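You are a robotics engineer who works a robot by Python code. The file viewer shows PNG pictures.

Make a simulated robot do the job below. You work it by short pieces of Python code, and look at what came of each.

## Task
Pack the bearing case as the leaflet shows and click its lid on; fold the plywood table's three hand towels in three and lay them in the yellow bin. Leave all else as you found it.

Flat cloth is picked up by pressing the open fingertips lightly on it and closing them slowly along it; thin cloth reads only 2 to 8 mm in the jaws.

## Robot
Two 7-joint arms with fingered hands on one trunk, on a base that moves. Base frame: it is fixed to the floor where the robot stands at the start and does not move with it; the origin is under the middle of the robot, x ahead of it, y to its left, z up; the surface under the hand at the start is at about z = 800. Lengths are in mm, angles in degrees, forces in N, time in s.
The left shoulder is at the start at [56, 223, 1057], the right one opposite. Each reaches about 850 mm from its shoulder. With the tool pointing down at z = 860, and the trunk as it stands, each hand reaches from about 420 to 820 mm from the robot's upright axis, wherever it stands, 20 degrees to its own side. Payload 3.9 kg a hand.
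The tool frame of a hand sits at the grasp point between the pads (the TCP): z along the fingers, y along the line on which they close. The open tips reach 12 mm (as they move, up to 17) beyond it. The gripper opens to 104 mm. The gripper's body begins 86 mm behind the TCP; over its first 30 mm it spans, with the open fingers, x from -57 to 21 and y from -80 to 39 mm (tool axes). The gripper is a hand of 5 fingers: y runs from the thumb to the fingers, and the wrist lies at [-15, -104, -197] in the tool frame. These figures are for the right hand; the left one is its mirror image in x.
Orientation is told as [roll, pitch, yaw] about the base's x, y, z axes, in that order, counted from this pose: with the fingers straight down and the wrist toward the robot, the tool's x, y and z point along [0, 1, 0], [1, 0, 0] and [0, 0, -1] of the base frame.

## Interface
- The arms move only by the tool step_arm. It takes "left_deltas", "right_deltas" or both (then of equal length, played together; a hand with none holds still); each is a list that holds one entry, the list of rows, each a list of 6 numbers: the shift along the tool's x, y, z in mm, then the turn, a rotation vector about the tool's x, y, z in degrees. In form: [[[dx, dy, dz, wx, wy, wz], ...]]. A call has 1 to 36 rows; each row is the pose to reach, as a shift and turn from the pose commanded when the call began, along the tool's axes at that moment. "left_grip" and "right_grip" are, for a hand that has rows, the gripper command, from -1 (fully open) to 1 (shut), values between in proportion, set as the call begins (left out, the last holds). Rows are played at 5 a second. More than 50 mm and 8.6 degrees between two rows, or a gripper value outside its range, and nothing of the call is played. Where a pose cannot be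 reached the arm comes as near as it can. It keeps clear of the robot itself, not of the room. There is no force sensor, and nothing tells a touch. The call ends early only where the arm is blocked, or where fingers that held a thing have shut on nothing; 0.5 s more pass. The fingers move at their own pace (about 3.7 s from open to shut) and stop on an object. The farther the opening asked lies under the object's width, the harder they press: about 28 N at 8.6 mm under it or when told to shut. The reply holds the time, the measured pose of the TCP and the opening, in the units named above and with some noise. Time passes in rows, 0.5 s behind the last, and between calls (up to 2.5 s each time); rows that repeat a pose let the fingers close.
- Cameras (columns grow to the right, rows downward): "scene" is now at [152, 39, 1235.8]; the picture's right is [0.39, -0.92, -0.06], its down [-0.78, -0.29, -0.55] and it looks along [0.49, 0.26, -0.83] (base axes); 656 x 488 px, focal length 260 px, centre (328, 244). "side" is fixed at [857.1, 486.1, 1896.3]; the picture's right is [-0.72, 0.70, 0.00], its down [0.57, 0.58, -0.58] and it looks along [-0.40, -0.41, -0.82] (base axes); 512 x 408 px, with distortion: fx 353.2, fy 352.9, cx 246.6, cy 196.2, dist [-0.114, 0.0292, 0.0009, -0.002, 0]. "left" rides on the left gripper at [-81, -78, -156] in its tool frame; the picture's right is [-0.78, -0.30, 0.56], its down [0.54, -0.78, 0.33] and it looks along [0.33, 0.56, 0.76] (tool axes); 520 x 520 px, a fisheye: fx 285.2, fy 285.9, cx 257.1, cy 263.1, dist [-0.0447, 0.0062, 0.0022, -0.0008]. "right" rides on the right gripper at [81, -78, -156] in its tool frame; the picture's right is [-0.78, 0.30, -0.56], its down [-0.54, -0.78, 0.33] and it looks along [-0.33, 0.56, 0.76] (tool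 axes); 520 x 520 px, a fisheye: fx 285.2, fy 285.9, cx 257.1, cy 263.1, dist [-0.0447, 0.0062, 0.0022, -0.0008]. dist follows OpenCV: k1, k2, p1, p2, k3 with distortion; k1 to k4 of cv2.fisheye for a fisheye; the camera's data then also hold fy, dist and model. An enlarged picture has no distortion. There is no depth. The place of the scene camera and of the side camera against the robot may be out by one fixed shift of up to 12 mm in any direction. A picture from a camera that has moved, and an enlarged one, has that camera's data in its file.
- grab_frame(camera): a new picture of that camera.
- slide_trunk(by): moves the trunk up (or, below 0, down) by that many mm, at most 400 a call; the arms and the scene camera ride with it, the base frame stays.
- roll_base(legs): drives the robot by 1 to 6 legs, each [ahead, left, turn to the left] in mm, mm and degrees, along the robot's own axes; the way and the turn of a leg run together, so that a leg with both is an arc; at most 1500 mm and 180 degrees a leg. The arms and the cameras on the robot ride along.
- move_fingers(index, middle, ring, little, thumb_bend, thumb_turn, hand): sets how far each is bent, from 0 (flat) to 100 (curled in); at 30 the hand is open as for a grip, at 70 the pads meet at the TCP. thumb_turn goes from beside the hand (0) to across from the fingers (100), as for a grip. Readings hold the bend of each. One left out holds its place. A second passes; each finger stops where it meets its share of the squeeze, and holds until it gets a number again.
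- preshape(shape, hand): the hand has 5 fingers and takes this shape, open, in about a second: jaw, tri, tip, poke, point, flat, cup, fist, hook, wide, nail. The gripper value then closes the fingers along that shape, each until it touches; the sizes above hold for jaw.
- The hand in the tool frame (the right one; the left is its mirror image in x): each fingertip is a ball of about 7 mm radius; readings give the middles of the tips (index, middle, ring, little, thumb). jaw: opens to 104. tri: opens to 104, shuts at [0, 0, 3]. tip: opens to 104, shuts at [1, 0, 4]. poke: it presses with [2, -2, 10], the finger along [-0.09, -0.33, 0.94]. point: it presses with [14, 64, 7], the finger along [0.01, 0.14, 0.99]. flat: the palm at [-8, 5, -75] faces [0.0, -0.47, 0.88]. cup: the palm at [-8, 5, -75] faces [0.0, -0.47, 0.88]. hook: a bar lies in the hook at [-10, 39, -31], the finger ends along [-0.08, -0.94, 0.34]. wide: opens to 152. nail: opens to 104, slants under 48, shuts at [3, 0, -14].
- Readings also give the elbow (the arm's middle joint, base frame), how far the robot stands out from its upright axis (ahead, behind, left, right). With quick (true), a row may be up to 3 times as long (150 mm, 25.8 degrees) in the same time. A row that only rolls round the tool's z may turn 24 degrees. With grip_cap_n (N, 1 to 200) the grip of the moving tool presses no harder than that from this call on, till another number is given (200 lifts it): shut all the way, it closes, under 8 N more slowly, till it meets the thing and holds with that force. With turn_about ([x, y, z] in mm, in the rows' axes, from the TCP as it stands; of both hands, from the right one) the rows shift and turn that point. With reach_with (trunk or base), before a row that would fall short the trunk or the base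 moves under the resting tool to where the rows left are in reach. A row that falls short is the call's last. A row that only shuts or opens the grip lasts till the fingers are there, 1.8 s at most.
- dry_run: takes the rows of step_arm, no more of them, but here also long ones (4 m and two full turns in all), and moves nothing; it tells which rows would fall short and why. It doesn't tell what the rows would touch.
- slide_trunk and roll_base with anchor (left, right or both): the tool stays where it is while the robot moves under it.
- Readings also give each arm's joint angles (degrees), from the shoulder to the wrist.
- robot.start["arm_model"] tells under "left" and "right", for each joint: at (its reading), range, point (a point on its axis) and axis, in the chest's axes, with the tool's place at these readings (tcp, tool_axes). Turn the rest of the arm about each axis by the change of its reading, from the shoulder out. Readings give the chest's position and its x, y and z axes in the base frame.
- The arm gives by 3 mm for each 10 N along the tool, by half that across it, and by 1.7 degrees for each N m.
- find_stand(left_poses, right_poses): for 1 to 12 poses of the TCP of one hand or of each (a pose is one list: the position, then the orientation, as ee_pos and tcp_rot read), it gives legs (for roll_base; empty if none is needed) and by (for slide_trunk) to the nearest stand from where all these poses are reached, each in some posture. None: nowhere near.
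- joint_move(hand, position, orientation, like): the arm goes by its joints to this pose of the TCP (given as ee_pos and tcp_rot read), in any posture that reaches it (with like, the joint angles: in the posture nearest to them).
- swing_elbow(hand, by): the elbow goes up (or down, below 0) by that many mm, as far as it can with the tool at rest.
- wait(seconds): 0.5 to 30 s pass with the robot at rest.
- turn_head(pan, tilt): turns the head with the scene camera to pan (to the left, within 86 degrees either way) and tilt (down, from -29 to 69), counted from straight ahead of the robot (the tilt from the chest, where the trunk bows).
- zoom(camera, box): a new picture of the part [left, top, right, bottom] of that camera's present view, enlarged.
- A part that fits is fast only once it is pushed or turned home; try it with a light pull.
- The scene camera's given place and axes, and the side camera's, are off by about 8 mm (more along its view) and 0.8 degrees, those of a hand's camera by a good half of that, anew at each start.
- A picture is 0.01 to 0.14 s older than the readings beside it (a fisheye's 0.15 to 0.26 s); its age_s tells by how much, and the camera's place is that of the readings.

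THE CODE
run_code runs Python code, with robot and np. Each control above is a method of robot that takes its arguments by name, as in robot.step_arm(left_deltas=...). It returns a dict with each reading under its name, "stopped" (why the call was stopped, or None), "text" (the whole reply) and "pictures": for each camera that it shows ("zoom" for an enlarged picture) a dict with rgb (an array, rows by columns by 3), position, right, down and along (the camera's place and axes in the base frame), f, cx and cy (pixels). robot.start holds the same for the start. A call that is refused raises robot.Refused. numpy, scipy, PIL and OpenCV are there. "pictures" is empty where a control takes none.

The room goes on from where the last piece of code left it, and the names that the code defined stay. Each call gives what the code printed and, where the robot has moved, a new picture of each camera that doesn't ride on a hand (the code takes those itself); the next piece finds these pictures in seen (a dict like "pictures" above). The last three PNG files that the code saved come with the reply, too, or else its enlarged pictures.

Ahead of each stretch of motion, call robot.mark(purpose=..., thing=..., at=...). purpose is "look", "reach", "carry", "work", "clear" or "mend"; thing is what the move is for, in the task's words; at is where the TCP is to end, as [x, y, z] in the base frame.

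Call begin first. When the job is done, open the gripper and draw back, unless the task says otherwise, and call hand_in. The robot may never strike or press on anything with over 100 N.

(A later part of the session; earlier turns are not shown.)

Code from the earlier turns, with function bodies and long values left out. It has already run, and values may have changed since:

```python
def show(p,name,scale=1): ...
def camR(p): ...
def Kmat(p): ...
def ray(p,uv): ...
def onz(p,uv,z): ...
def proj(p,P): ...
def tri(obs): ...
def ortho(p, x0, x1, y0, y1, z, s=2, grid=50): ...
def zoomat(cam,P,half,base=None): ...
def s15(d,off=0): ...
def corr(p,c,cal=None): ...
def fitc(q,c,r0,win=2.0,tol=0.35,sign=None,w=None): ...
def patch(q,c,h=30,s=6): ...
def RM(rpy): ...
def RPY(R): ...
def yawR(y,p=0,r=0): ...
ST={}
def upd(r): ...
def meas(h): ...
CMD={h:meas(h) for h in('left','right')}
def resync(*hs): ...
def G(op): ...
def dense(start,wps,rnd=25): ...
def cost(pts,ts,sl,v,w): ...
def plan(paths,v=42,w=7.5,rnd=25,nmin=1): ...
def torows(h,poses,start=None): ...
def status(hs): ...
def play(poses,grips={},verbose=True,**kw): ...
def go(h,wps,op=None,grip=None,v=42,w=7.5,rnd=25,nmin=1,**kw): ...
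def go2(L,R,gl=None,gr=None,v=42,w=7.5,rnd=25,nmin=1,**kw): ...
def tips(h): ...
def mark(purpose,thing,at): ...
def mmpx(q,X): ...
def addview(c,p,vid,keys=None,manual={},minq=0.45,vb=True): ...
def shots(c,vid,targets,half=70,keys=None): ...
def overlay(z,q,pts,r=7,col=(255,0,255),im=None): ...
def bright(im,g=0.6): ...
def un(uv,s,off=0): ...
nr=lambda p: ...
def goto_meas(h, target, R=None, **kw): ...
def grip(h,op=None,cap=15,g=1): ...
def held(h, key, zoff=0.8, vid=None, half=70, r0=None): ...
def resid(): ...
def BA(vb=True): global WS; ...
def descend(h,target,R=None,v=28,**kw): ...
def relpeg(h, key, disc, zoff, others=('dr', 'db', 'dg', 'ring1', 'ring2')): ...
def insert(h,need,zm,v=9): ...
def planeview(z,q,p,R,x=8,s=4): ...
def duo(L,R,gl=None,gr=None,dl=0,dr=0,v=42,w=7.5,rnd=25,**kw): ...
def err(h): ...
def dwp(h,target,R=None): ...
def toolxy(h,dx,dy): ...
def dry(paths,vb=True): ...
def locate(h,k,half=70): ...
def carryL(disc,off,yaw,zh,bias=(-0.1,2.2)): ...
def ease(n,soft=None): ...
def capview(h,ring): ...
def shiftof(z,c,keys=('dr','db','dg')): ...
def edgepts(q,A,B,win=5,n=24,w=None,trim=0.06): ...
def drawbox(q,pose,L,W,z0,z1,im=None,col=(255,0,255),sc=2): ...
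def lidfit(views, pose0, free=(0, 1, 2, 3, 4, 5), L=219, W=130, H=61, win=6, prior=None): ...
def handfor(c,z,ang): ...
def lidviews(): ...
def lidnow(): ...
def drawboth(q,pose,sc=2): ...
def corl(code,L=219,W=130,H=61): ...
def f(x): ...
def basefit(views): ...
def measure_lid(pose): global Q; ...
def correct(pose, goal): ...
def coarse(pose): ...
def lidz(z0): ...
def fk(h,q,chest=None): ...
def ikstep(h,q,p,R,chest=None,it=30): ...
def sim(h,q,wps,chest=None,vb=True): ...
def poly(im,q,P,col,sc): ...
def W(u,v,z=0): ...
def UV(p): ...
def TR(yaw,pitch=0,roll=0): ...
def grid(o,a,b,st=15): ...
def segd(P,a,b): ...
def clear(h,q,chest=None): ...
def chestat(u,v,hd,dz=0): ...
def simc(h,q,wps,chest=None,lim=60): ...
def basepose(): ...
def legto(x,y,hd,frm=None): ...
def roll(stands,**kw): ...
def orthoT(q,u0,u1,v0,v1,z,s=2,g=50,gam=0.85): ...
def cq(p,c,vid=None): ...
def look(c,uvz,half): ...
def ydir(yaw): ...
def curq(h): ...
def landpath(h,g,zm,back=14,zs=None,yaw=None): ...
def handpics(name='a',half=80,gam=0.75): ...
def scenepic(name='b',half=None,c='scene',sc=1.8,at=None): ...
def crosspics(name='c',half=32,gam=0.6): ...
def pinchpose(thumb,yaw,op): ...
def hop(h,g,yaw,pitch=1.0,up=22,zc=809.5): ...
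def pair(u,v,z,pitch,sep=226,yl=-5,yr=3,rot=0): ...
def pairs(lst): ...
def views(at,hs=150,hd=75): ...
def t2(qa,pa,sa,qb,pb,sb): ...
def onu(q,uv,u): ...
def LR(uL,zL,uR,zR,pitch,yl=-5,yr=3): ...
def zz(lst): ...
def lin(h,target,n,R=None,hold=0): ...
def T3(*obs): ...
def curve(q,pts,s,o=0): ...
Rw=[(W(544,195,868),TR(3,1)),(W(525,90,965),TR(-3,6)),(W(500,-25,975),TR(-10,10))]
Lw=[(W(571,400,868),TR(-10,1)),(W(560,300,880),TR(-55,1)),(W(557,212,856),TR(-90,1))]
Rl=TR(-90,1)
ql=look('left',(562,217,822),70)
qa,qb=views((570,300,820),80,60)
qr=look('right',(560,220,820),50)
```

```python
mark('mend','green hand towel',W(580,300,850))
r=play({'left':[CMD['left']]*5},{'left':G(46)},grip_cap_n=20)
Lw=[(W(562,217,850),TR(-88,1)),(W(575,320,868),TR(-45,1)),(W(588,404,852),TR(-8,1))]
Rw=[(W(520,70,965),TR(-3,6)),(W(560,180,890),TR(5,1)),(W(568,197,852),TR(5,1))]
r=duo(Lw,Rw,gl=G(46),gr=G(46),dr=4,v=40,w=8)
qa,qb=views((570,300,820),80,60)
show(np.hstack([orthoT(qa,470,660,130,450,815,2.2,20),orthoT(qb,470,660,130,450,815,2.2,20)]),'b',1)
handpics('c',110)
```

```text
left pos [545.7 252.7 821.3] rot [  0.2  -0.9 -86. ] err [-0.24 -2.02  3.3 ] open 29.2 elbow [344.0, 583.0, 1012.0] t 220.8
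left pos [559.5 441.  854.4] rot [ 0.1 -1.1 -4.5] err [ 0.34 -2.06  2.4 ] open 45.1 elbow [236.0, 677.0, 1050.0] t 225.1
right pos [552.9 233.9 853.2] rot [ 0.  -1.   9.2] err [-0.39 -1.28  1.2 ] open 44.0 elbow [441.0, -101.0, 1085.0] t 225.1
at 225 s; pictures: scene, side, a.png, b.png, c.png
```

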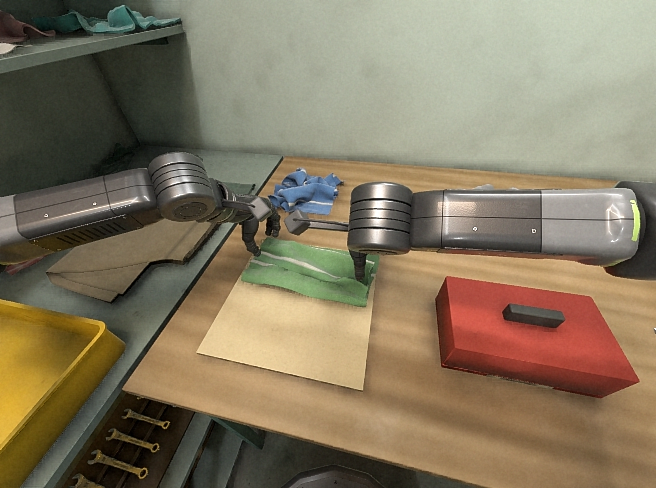

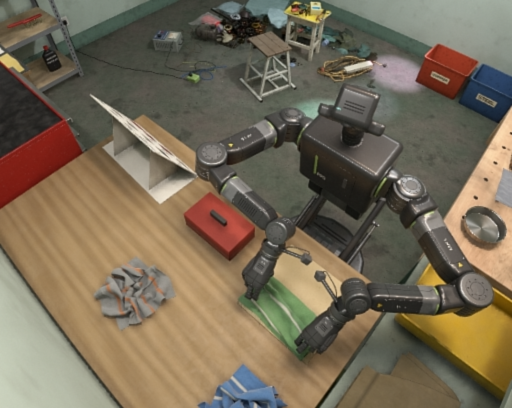

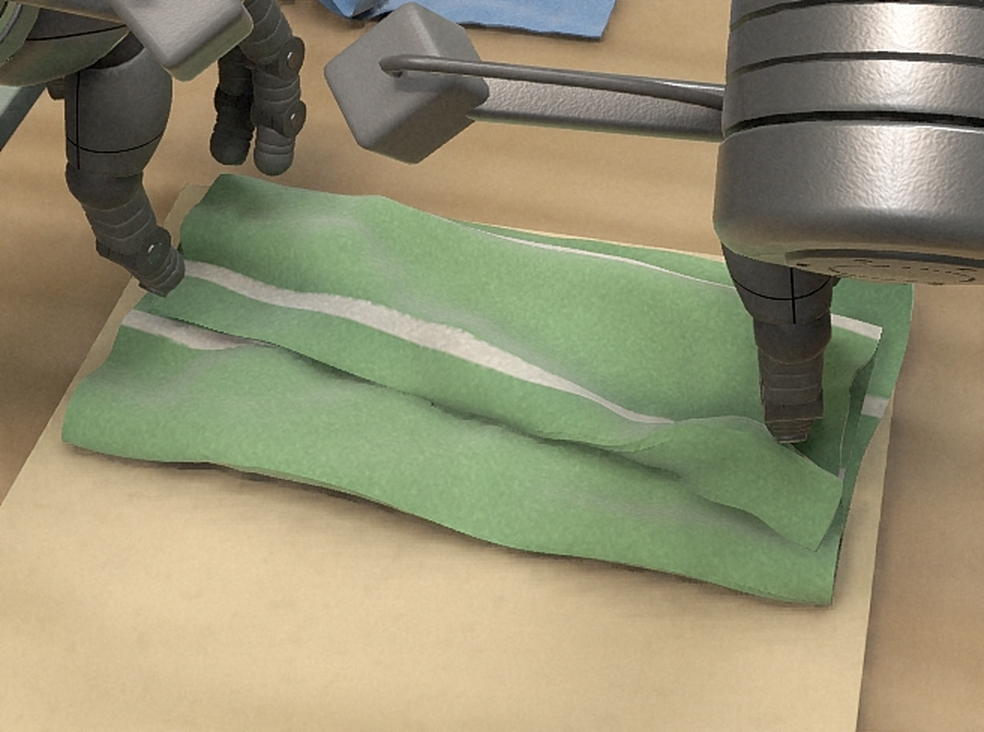

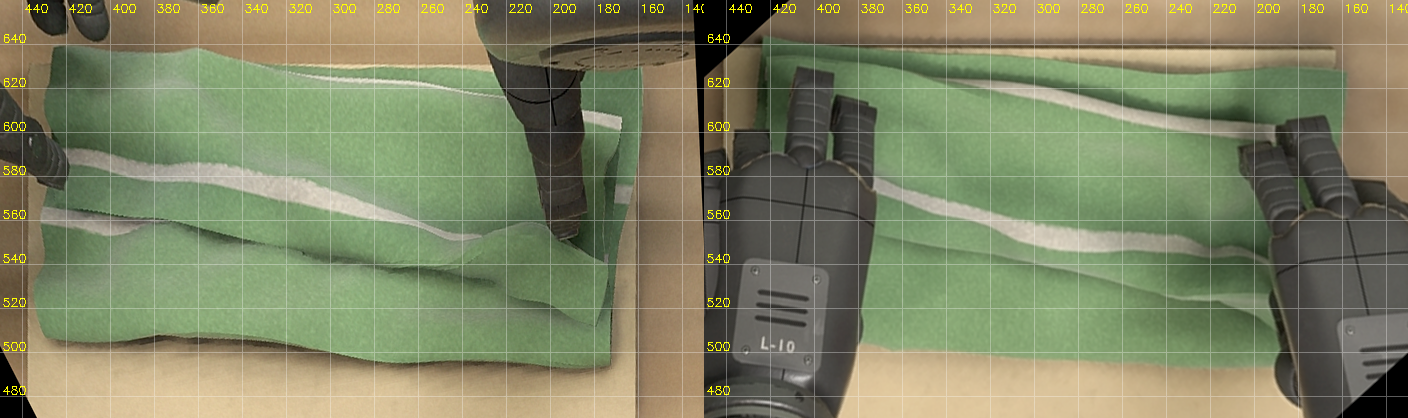

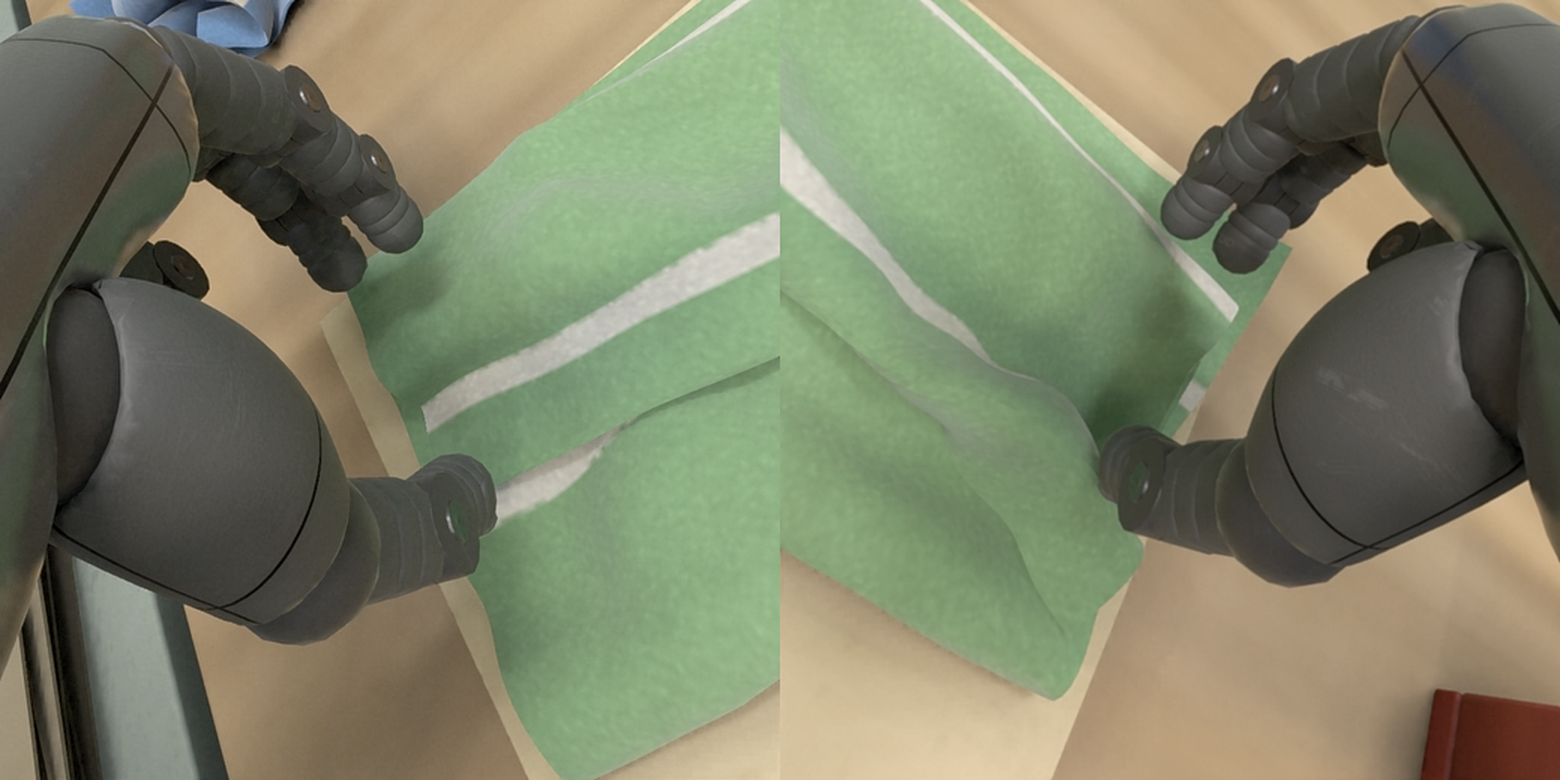

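```python
Lw=[(W(646,404,852),TR(-8,15)),(W(646,403,827),TR(-8,15))]
Rw=[(W(609,198,848),TR(5,15)),(W(609,199,827),TR(5,15))]
r=go2(Lw,Rw,v=25,rnd=12)
r=go2([(W(536,403,827),None)],[(W(529,199,827),None)],v=14,rnd=0)
print([UV(tips(h)[4]).round(1) for h in ('left','right')])
qa,qb=views((540,300,820),90,65)
show(np.hstack([orthoT(qa,420,660,130,450,815,2.2,20),orthoT(qb,420,660,130,450,815,2.2,20)]),'b',1)
handpics('c',110)
```

```text
left pos [617.  444.2 830.5] rot [  0.3 -15.2  -4.1] err [-0.09 -1.8   3.5 ] open 45.1 elbow [242.0, 672.0, 1022.0] t 227.1
right pos [593.1 238.7 829.8] rot [  0.  -15.1   9.1] err [-0.95 -1.26  2.8 ] open 45.1 elbow [442.0, -96.0, 1064.0] t 227.1
left pos [508.7 437.3 830.5] rot [  0.3 -15.3  -4.2] err [ 1.35 -1.22  3.5 ] open 45.9 elbow [174.0, 700.0, 1029.0] t 229.8
right pos [514.4 233.1 830.4] rot [  0.1 -15.2   9.1] err [ 0.16 -1.42  3.4 ] open 45.1 elbow [443.0, -92.0, 1064.0] t 229.8
[array([509.2, 405.7, 820. ]), array([501. , 194.8, 818.9])]
at 230 s; pictures: scene, side, a.png, b.png, c.png
```

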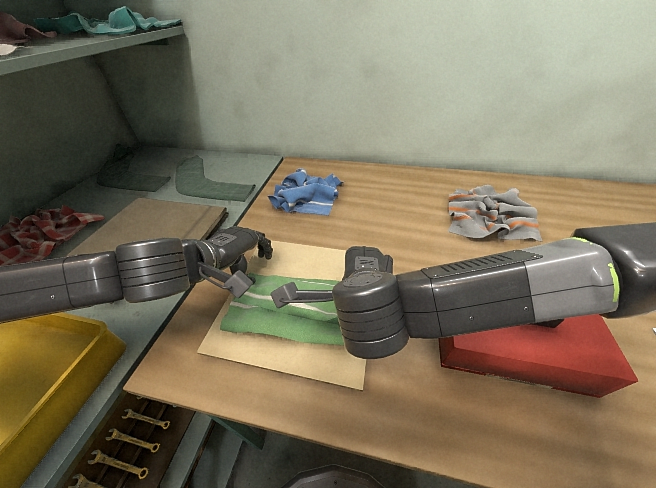

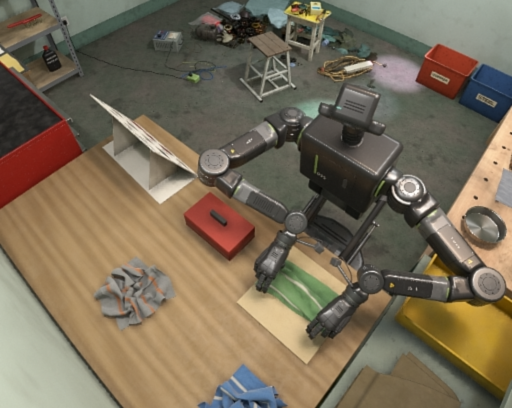

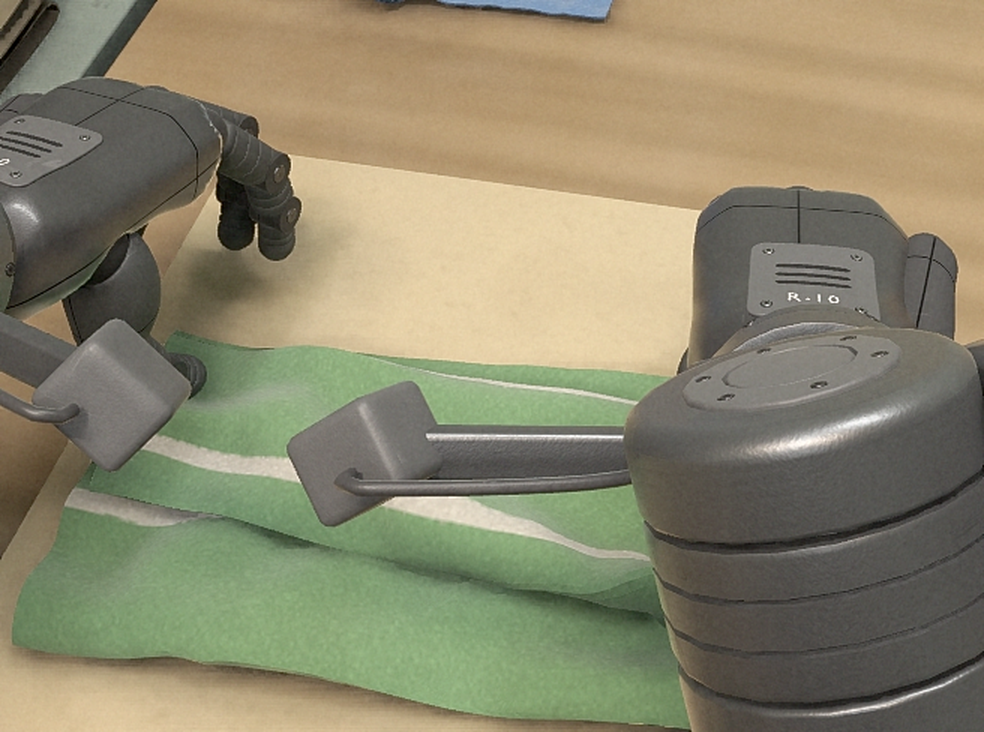

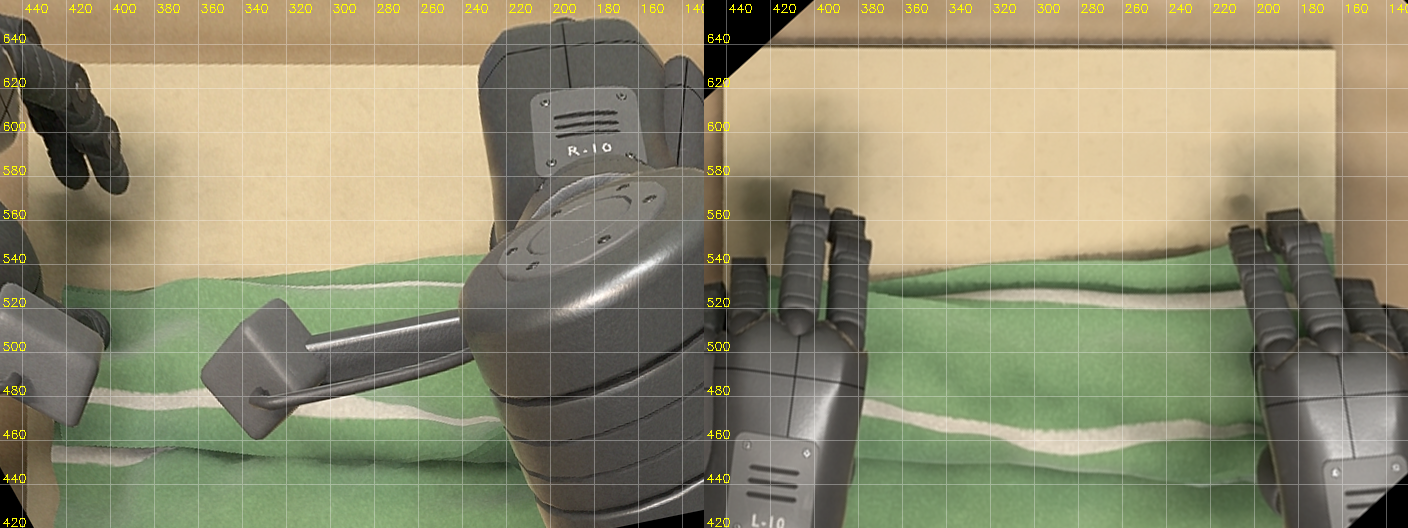

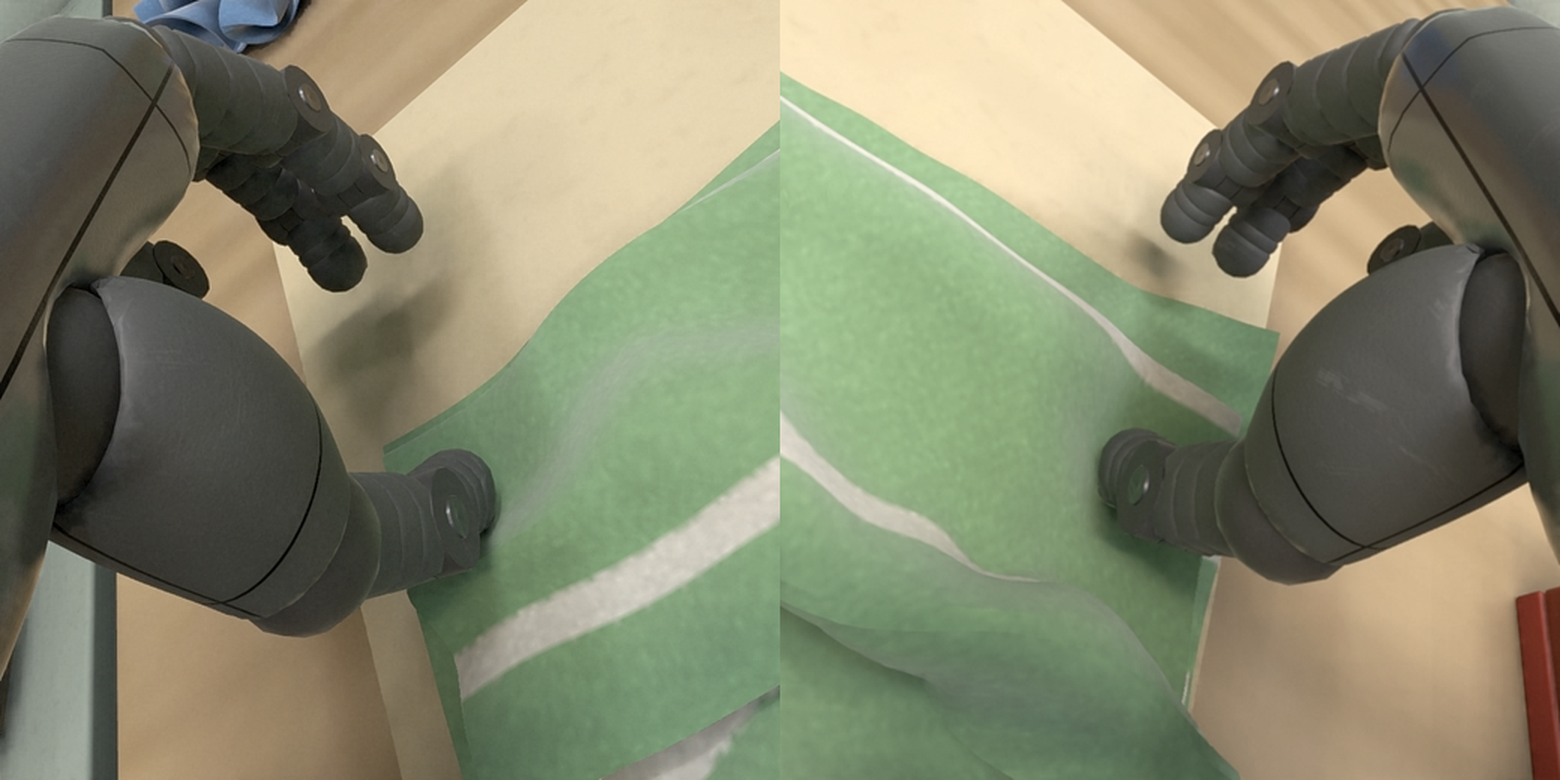

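```python
print(ST['time'],UV(meas('left')[0]).round(),UV(meas('right')[0]).round(),basepose())
Rw=[(W(529,199,868),TR(5,12)),(W(520,90,968),TR(-3,8)),(W(500,-25,975),TR(-10,10))]
Lw=[(W(536,402,866),TR(-10,12)),(W(505,300,880),TR(-52,4)),(W(485,216,854),TR(-86,1))]
simc('left',curq('left'),Lw+[(W(485,216,814),TR(-86,1))],lim=70); simc('right',curq('right'),Rw,lim=70)
t=dry({'left':Lw,'right':Rw},vb=False); print('every row' in t)
if 'every row' in t:
    mark('reach','green hand towel',W(485,216,854))
    r=duo(Lw,Rw,gl=G(52),gr=None,dl=0,v=40,w=8)
    qa,qb=views((470,300,820),95,65)
    ql=look('left',(485,230,816),150)
    show(np.hstack([orthoT(qa,370,580,130,450,815,2.2,20),orthoT(ql,370,580,130,450,815,2.2,20)]),'b',1)
```

```text
229.8 [537. 402. 830.] [529. 198. 830.] [ 45.5 159.7   4. ]
l [536. 402. 866.] err 0/0 0 elb [ 220.  688. 1043.] q [ 91  74 -85 132  45 -59  60] {}
l [505. 300. 880.] err 0/0 0 elb [ 283.  658. 1053.] q [ 97  62 -85 124  83 -53  12] {}
l [485. 216. 854.] err 0/0 0 elb [ 357.  596. 1037.] q [ 94  45 -85 113 101 -57 -23] {}
l [485. 216. 814.] err 0/0 0 elb [ 356.  595. 1019.] q [ 90  45 -88 112  97 -53 -24] {}
r [529. 199. 868.] err 0/0 0 elb [ 435. -124. 1086.] q [ 105   13  -99  117 -137   90  -78] {}
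r [520.  90. 968.] err 0/0 0 elb [ 391. -221. 1139.] q [ 116   31  -88  125 -117   96  -86] {}
r [500. -25. 975.] err 0/0 0 elb [ 318. -315. 1125.] q [ 117   52  -87  136 -117   96  -89] {'case': (59, 'thumb')}
True
left pos [468.7 246.7 855.1] rot [  0.1  -1.  -82. ] err [-0.49 -1.79  1.1 ] open 52.2 elbow [316.0, 619.0, 1040.0] t 233.5
right pos [500.2   6.9 975.9] rot [  0.2 -10.   -6. ] err [-0.34 -2.17  0.9 ] open 45.9 elbow [333.0, -295.0, 1128.0] t 233.5
at 234 s; pictures: scene, side, a.png, b.png
```

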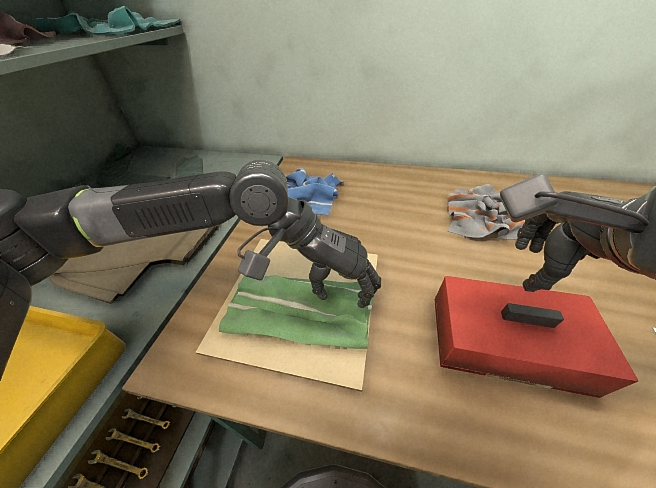

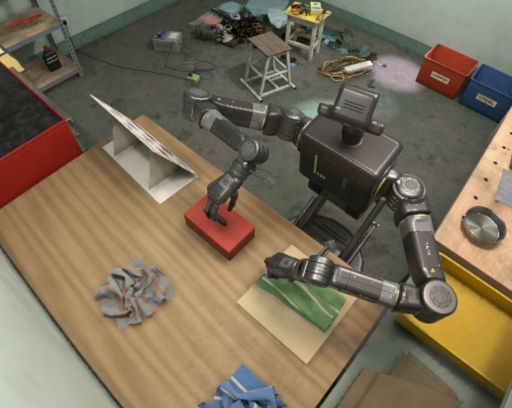

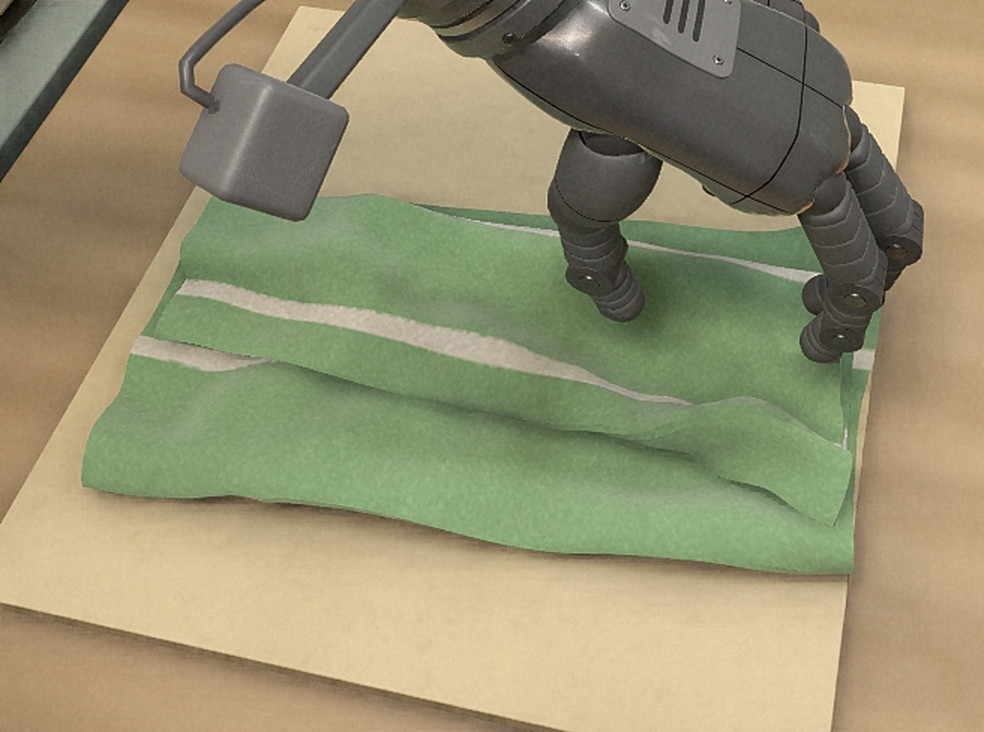

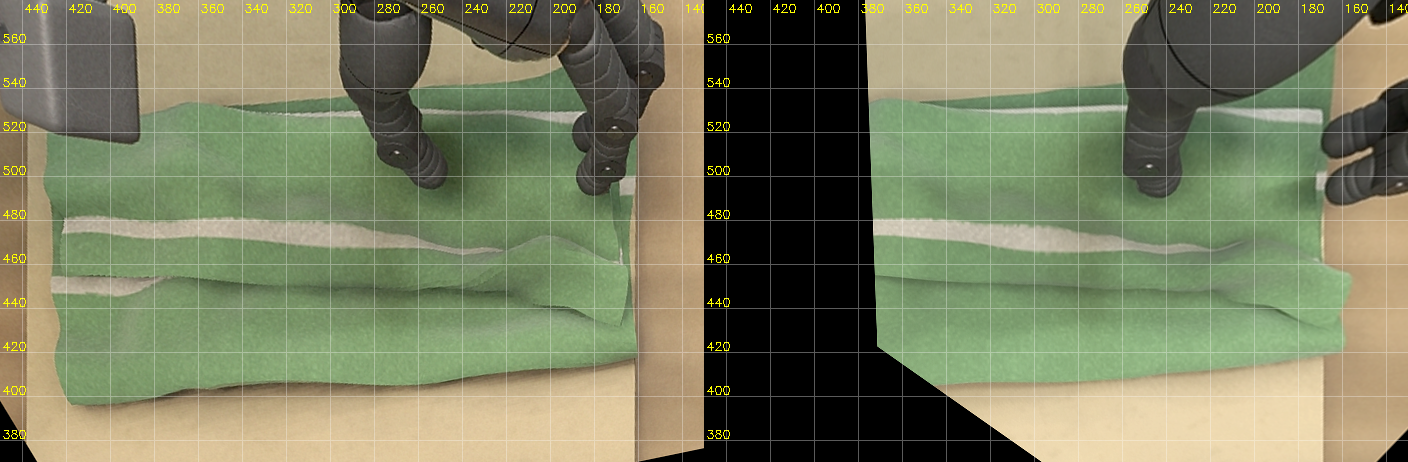

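```python
Rl=TR(-87,1)
r=go('left',[(W(488,218,835),Rl),(W(488,218,813.5),Rl)],v=14,rnd=5)
print([UV(t).round(1) for t in tips('left')[[0,1,4]]])
r=grip('left',op=18,cap=7)
qa=look('scene',(480,290,822),85); show(bright(qa['rgb'],0.8),'a',1.5)
show(orthoT(qa,370,580,130,450,815,2.6,20),'b',1)
qr=look('right',(485,205,820),55); show(bright(qr['rgb'],0.8),'c',1.6)
```

```text
left pos [471.9 248.8 821.7] rot [  0.3  -1.  -83.3] err [-0.14 -1.89  8.2 ] open 52.2 elbow [316.0, 617.0, 1027.0] t 235.2
[array([481. , 182.3, 818.1]), array([498.9, 184.1, 818.5]), array([485.7, 251. , 818.1])]
left pos [472.8 247.7 820.7] rot [  0.2  -1.4 -83.2] err [ 0.76 -2.99  7.2 ] open 24.4 elbow [316.0, 617.0, 1026.0] t 236.6
[[-7.0, 16.7, 3.2], [9.8, 13.6, 2.2], [24.9, -7.1, -60.9], [36.3, -7.2, -66.6], [-0.3, -15.6, 1.9]]
at 238 s; pictures: scene, side, a.png, b.png, c.png
```

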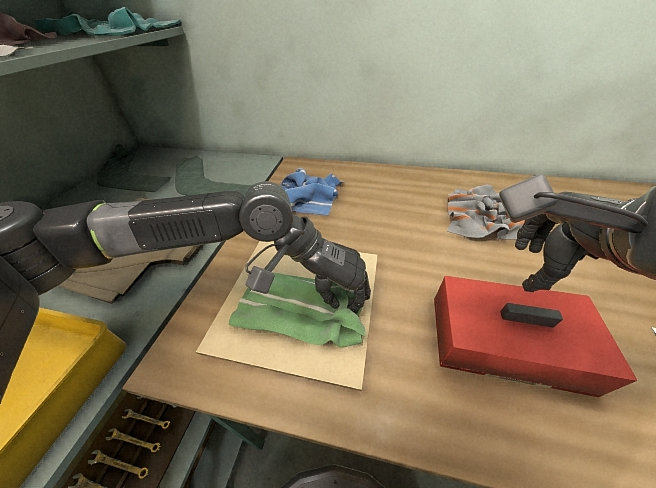

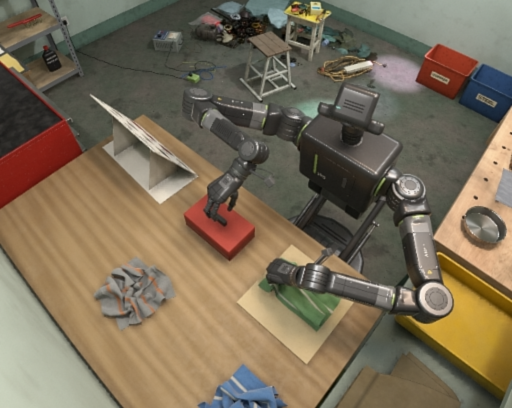

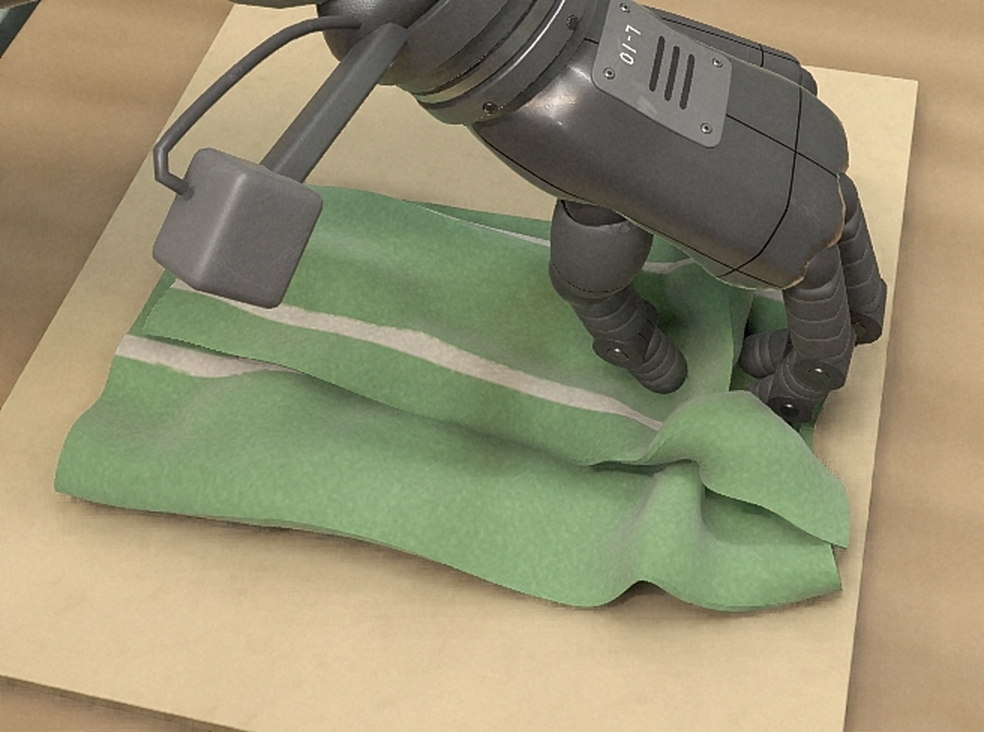

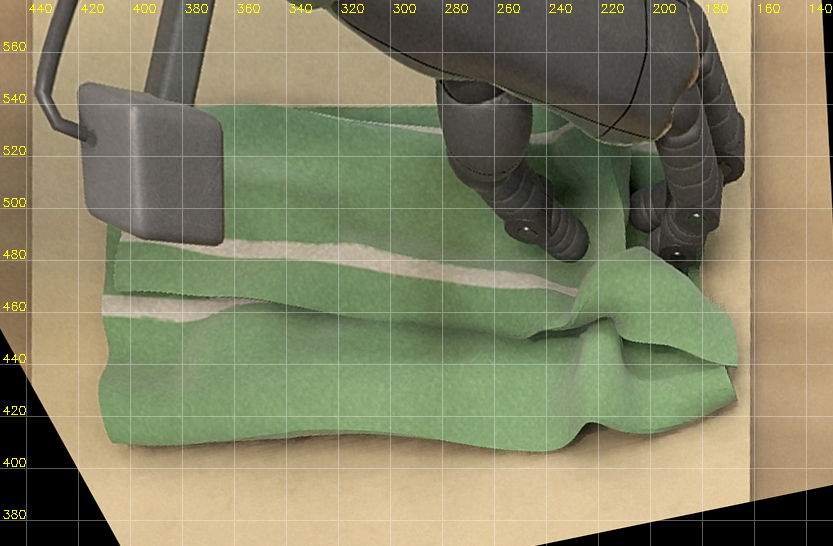

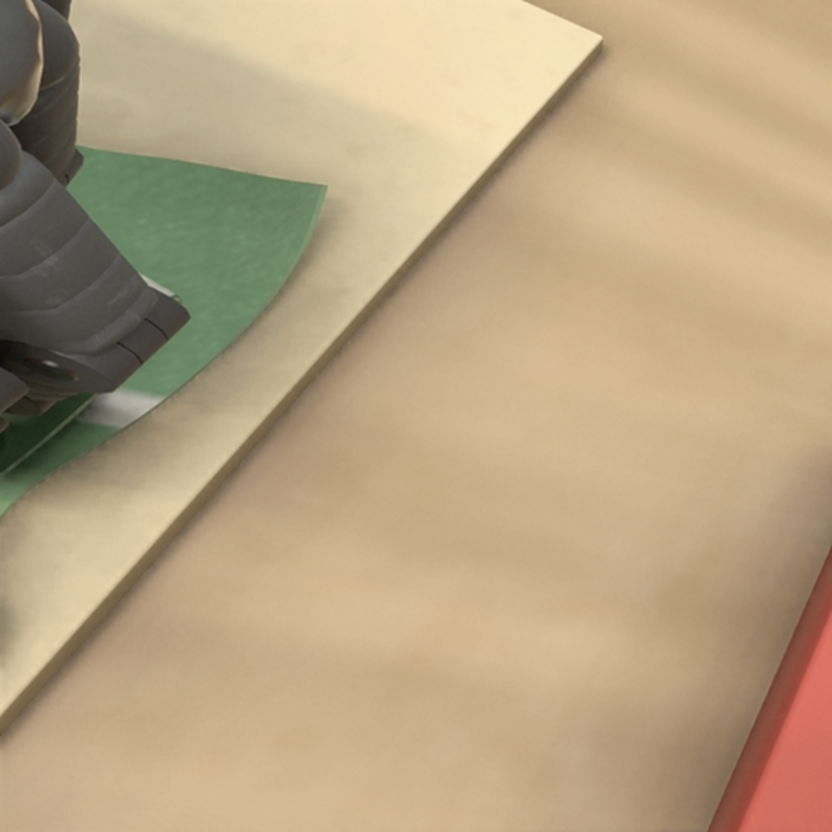

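```python
r=grip('left',cap=20)
Lw=[(W(489,226,850),TR(-87,1)),(W(505,320,985),TR(-80,8)),(W(530,365,1070),TR(-55,14)),(W(555,380,1115),TR(0,22))]
simc('left',curq('left'),Lw,lim=70)
mark('carry','green hand towel',W(555,380,1115))
r=go('left',Lw,v=38,w=8,rnd=40)
print(ST['left_fingertips'])
qa,qb=views((555,380,1010),130,75)
ql=robot.grab_frame(camera='left')['pictures']['left']; qr=look('right',(555,380,1010),150)
show(np.hstack([bright(ql['rgb'],0.75),bright(qr['rgb'],0.75)]),'c',1.5)
```

```text
left pos [472.9 248.6 820.6] rot [  0.5  -1.2 -83.2] err [ 0.86 -2.09  7.1 ] open 9.2 elbow [316.0, 617.0, 1026.0] t 238.4
[[-6.2, 7.2, 2.3], [7.2, 7.1, 3.7], [25.3, -3.4, -64.8], [37.1, -4.9, -69.8], [-0.6, -10.2, 0.8]]
l [489. 226. 850.] err 0/0 0 elb [ 352.  600. 1039.] q [ 95  46 -86 111 103 -56 -27] {}
l [505. 320. 985.] err 0/0 0 elb [ 289.  652. 1075.] q [103  61 -75 107 122 -68 -33] {}
l [ 530.  365. 1070.] err 0/0 0 elb [ 251.  671. 1098.] q [113  67 -73 107 114 -66 -10] {'shelf': (52, 'elbow')}
l [ 555.  380. 1115.] err 0/0 0 elb [ 270.  651. 1143.] q [127  60 -79 122  68 -84  62] {'shelf': (44, 'elbow')}
left pos [ 526.7  415.3 1116.7] rot [  0.  -22.1   3.5] err [-1.17 -1.57  1.7 ] open 1.5 elbow [228.0, 668.0, 1143.0] t 242.7
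[[-8.5, 5.4, 4.3], [13.3, 0.0, 1.8], [25.3, -3.4, -64.8], [37.1, -4.9, -69.8], [-0.2, -9.2, 2.4]]
at 243 s; pictures: scene, side, a.png, b.png, c.png
```

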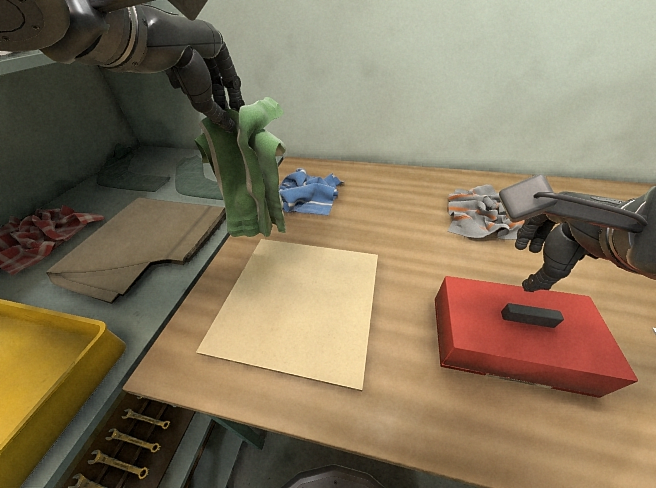

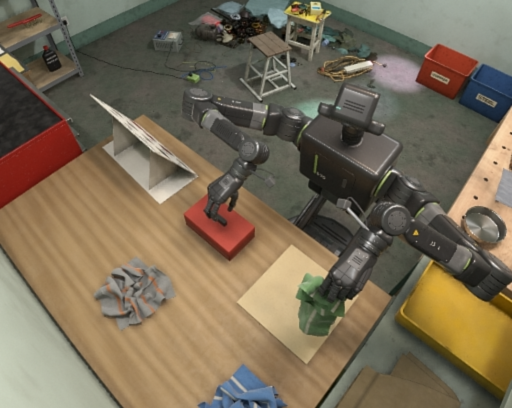

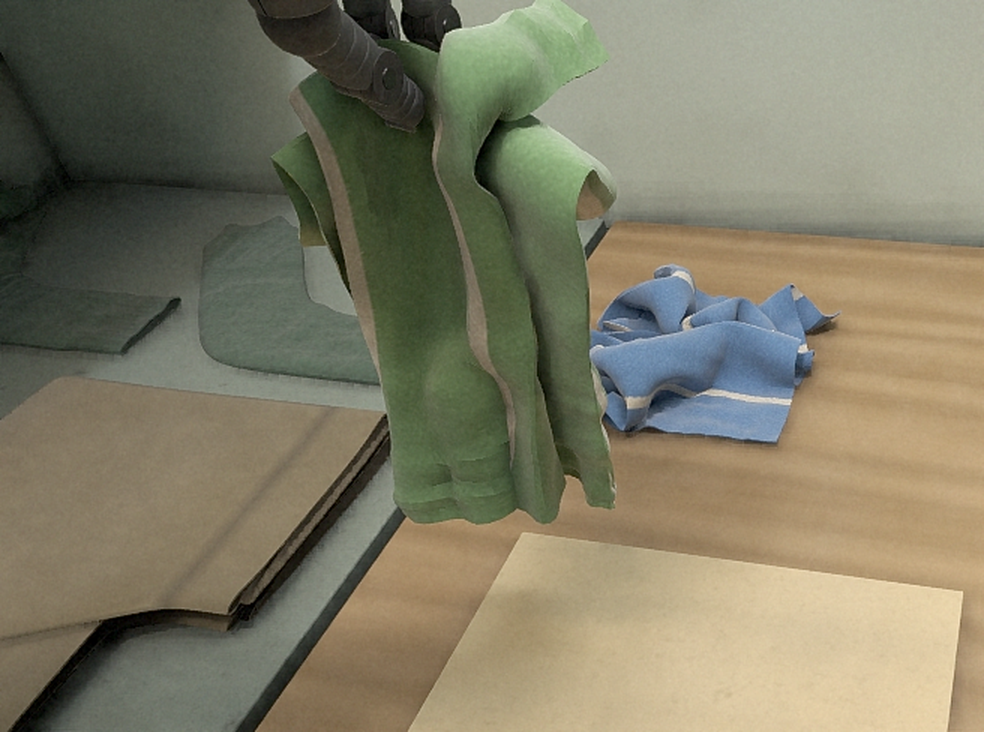

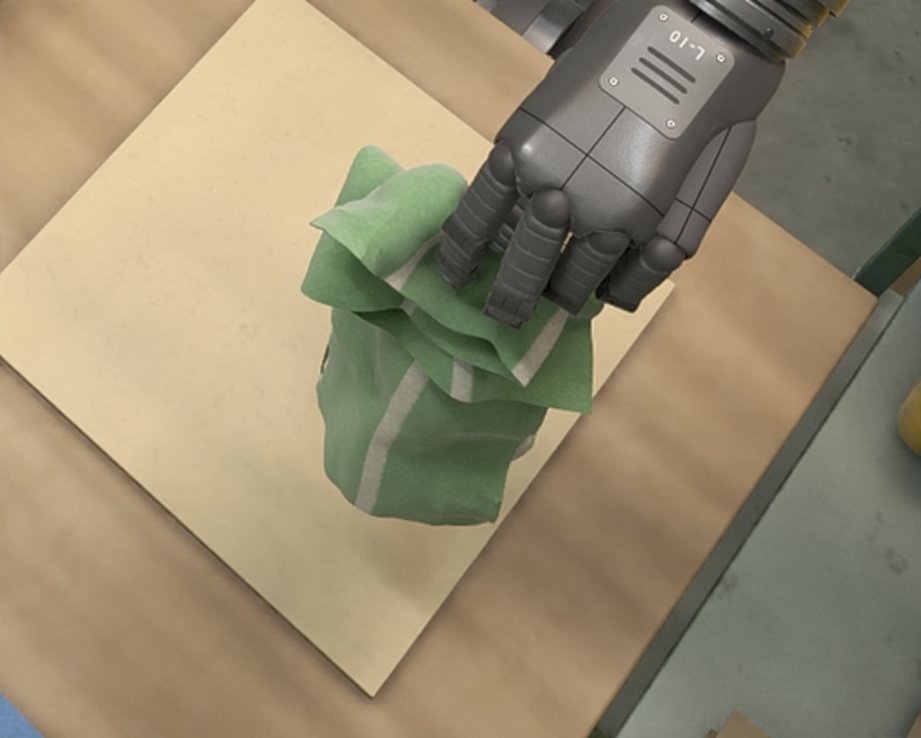

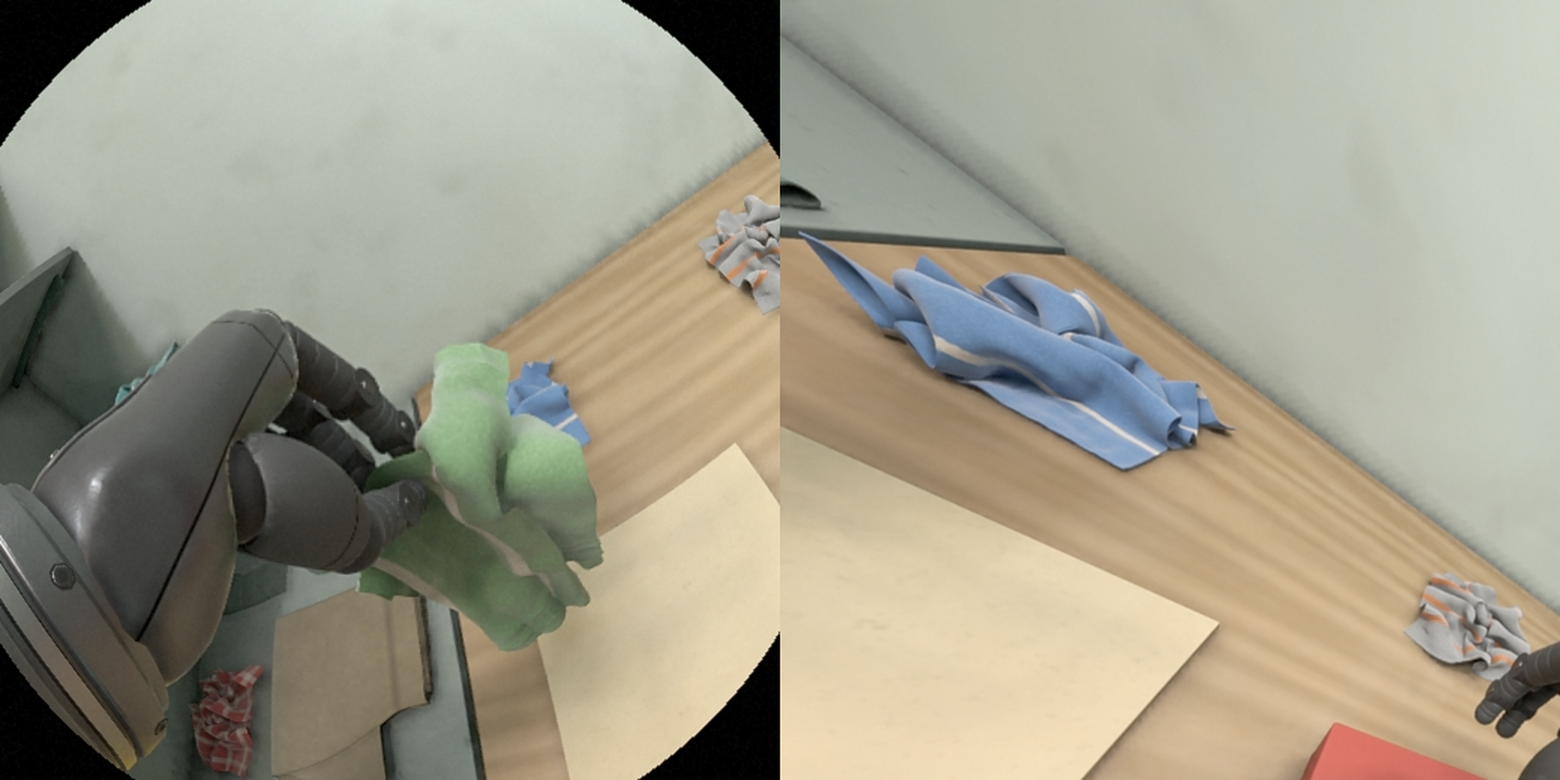

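```python
qs=look('scene',(555,360,960),55); show(bright(qs['rgb'],0.6),'a',1.6)
ql=look('left',(555,350,980),65); show(bright(ql['rgb'],0.6),'b',1.7)
T3((qa,(397,500),1.5,0),(qb,(497,521),1.8,0))
T3((qa,(613,505),1.5,0),(qb,(322,380),1.8,0))
```

```text
[555.7 444.8 908.9] [7.4, 7.4]
[564.4 338.4 913.5] [0.1, 0.1]
at 243 s; pictures: a.png, b.png
```

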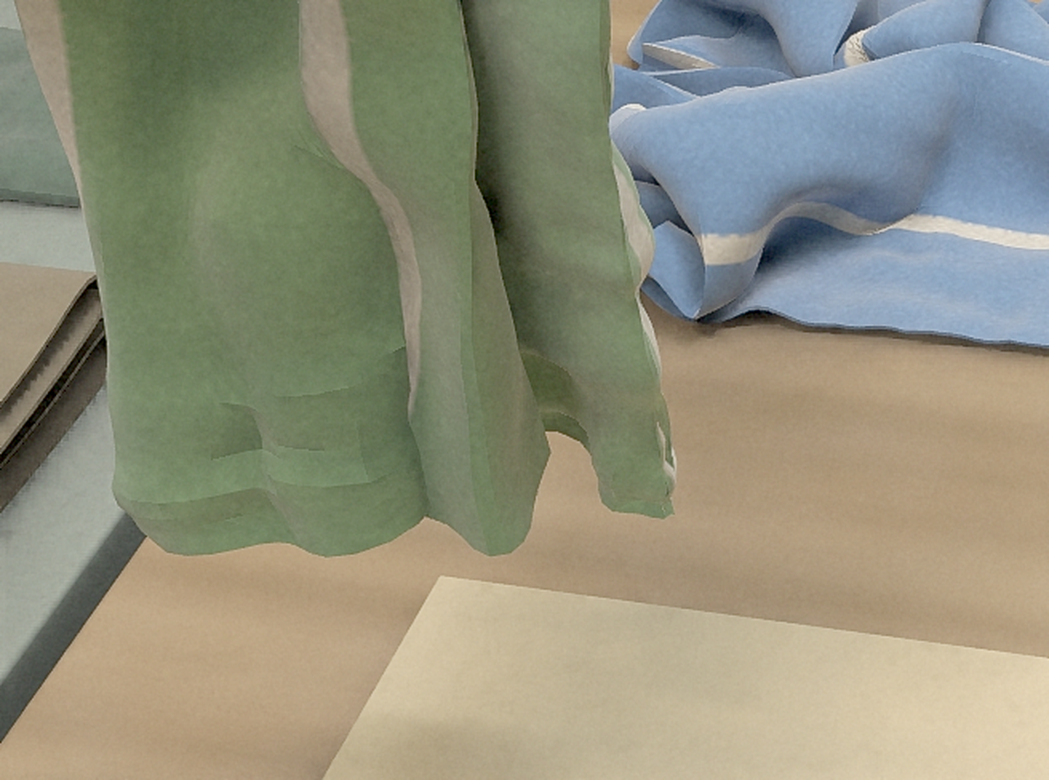

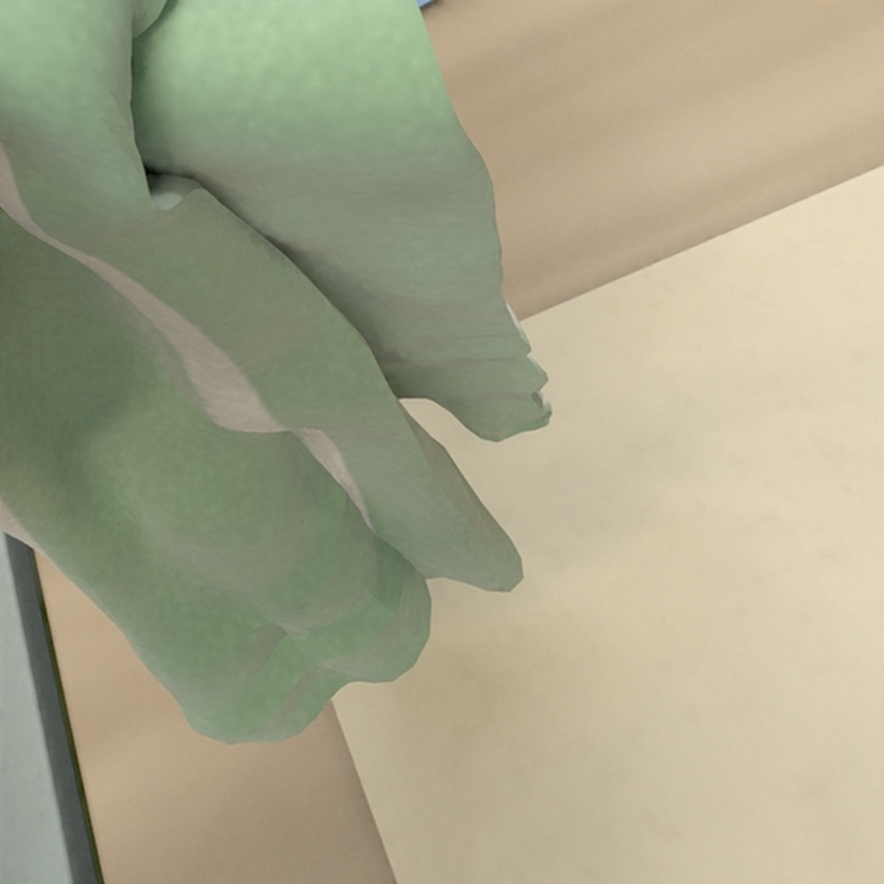

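```python
g1=look('scene',(850,-95,820),55); g2=look('side',(850,-95,820),48)
show(bright(g1['rgb'],0.8),'a',1.6); show(bright(g2['rgb'],0.9),'b',2)
b1=look('scene',(840,400,820),42); b2=look('side',(850,400,820),50)
show(np.hstack([bright(b1['rgb'],0.8)[:408],bright(b2['rgb'],0.9)[:408]]),'c',1.4)
```

```text
at 243 s; pictures: a.png, b.png, c.png
```

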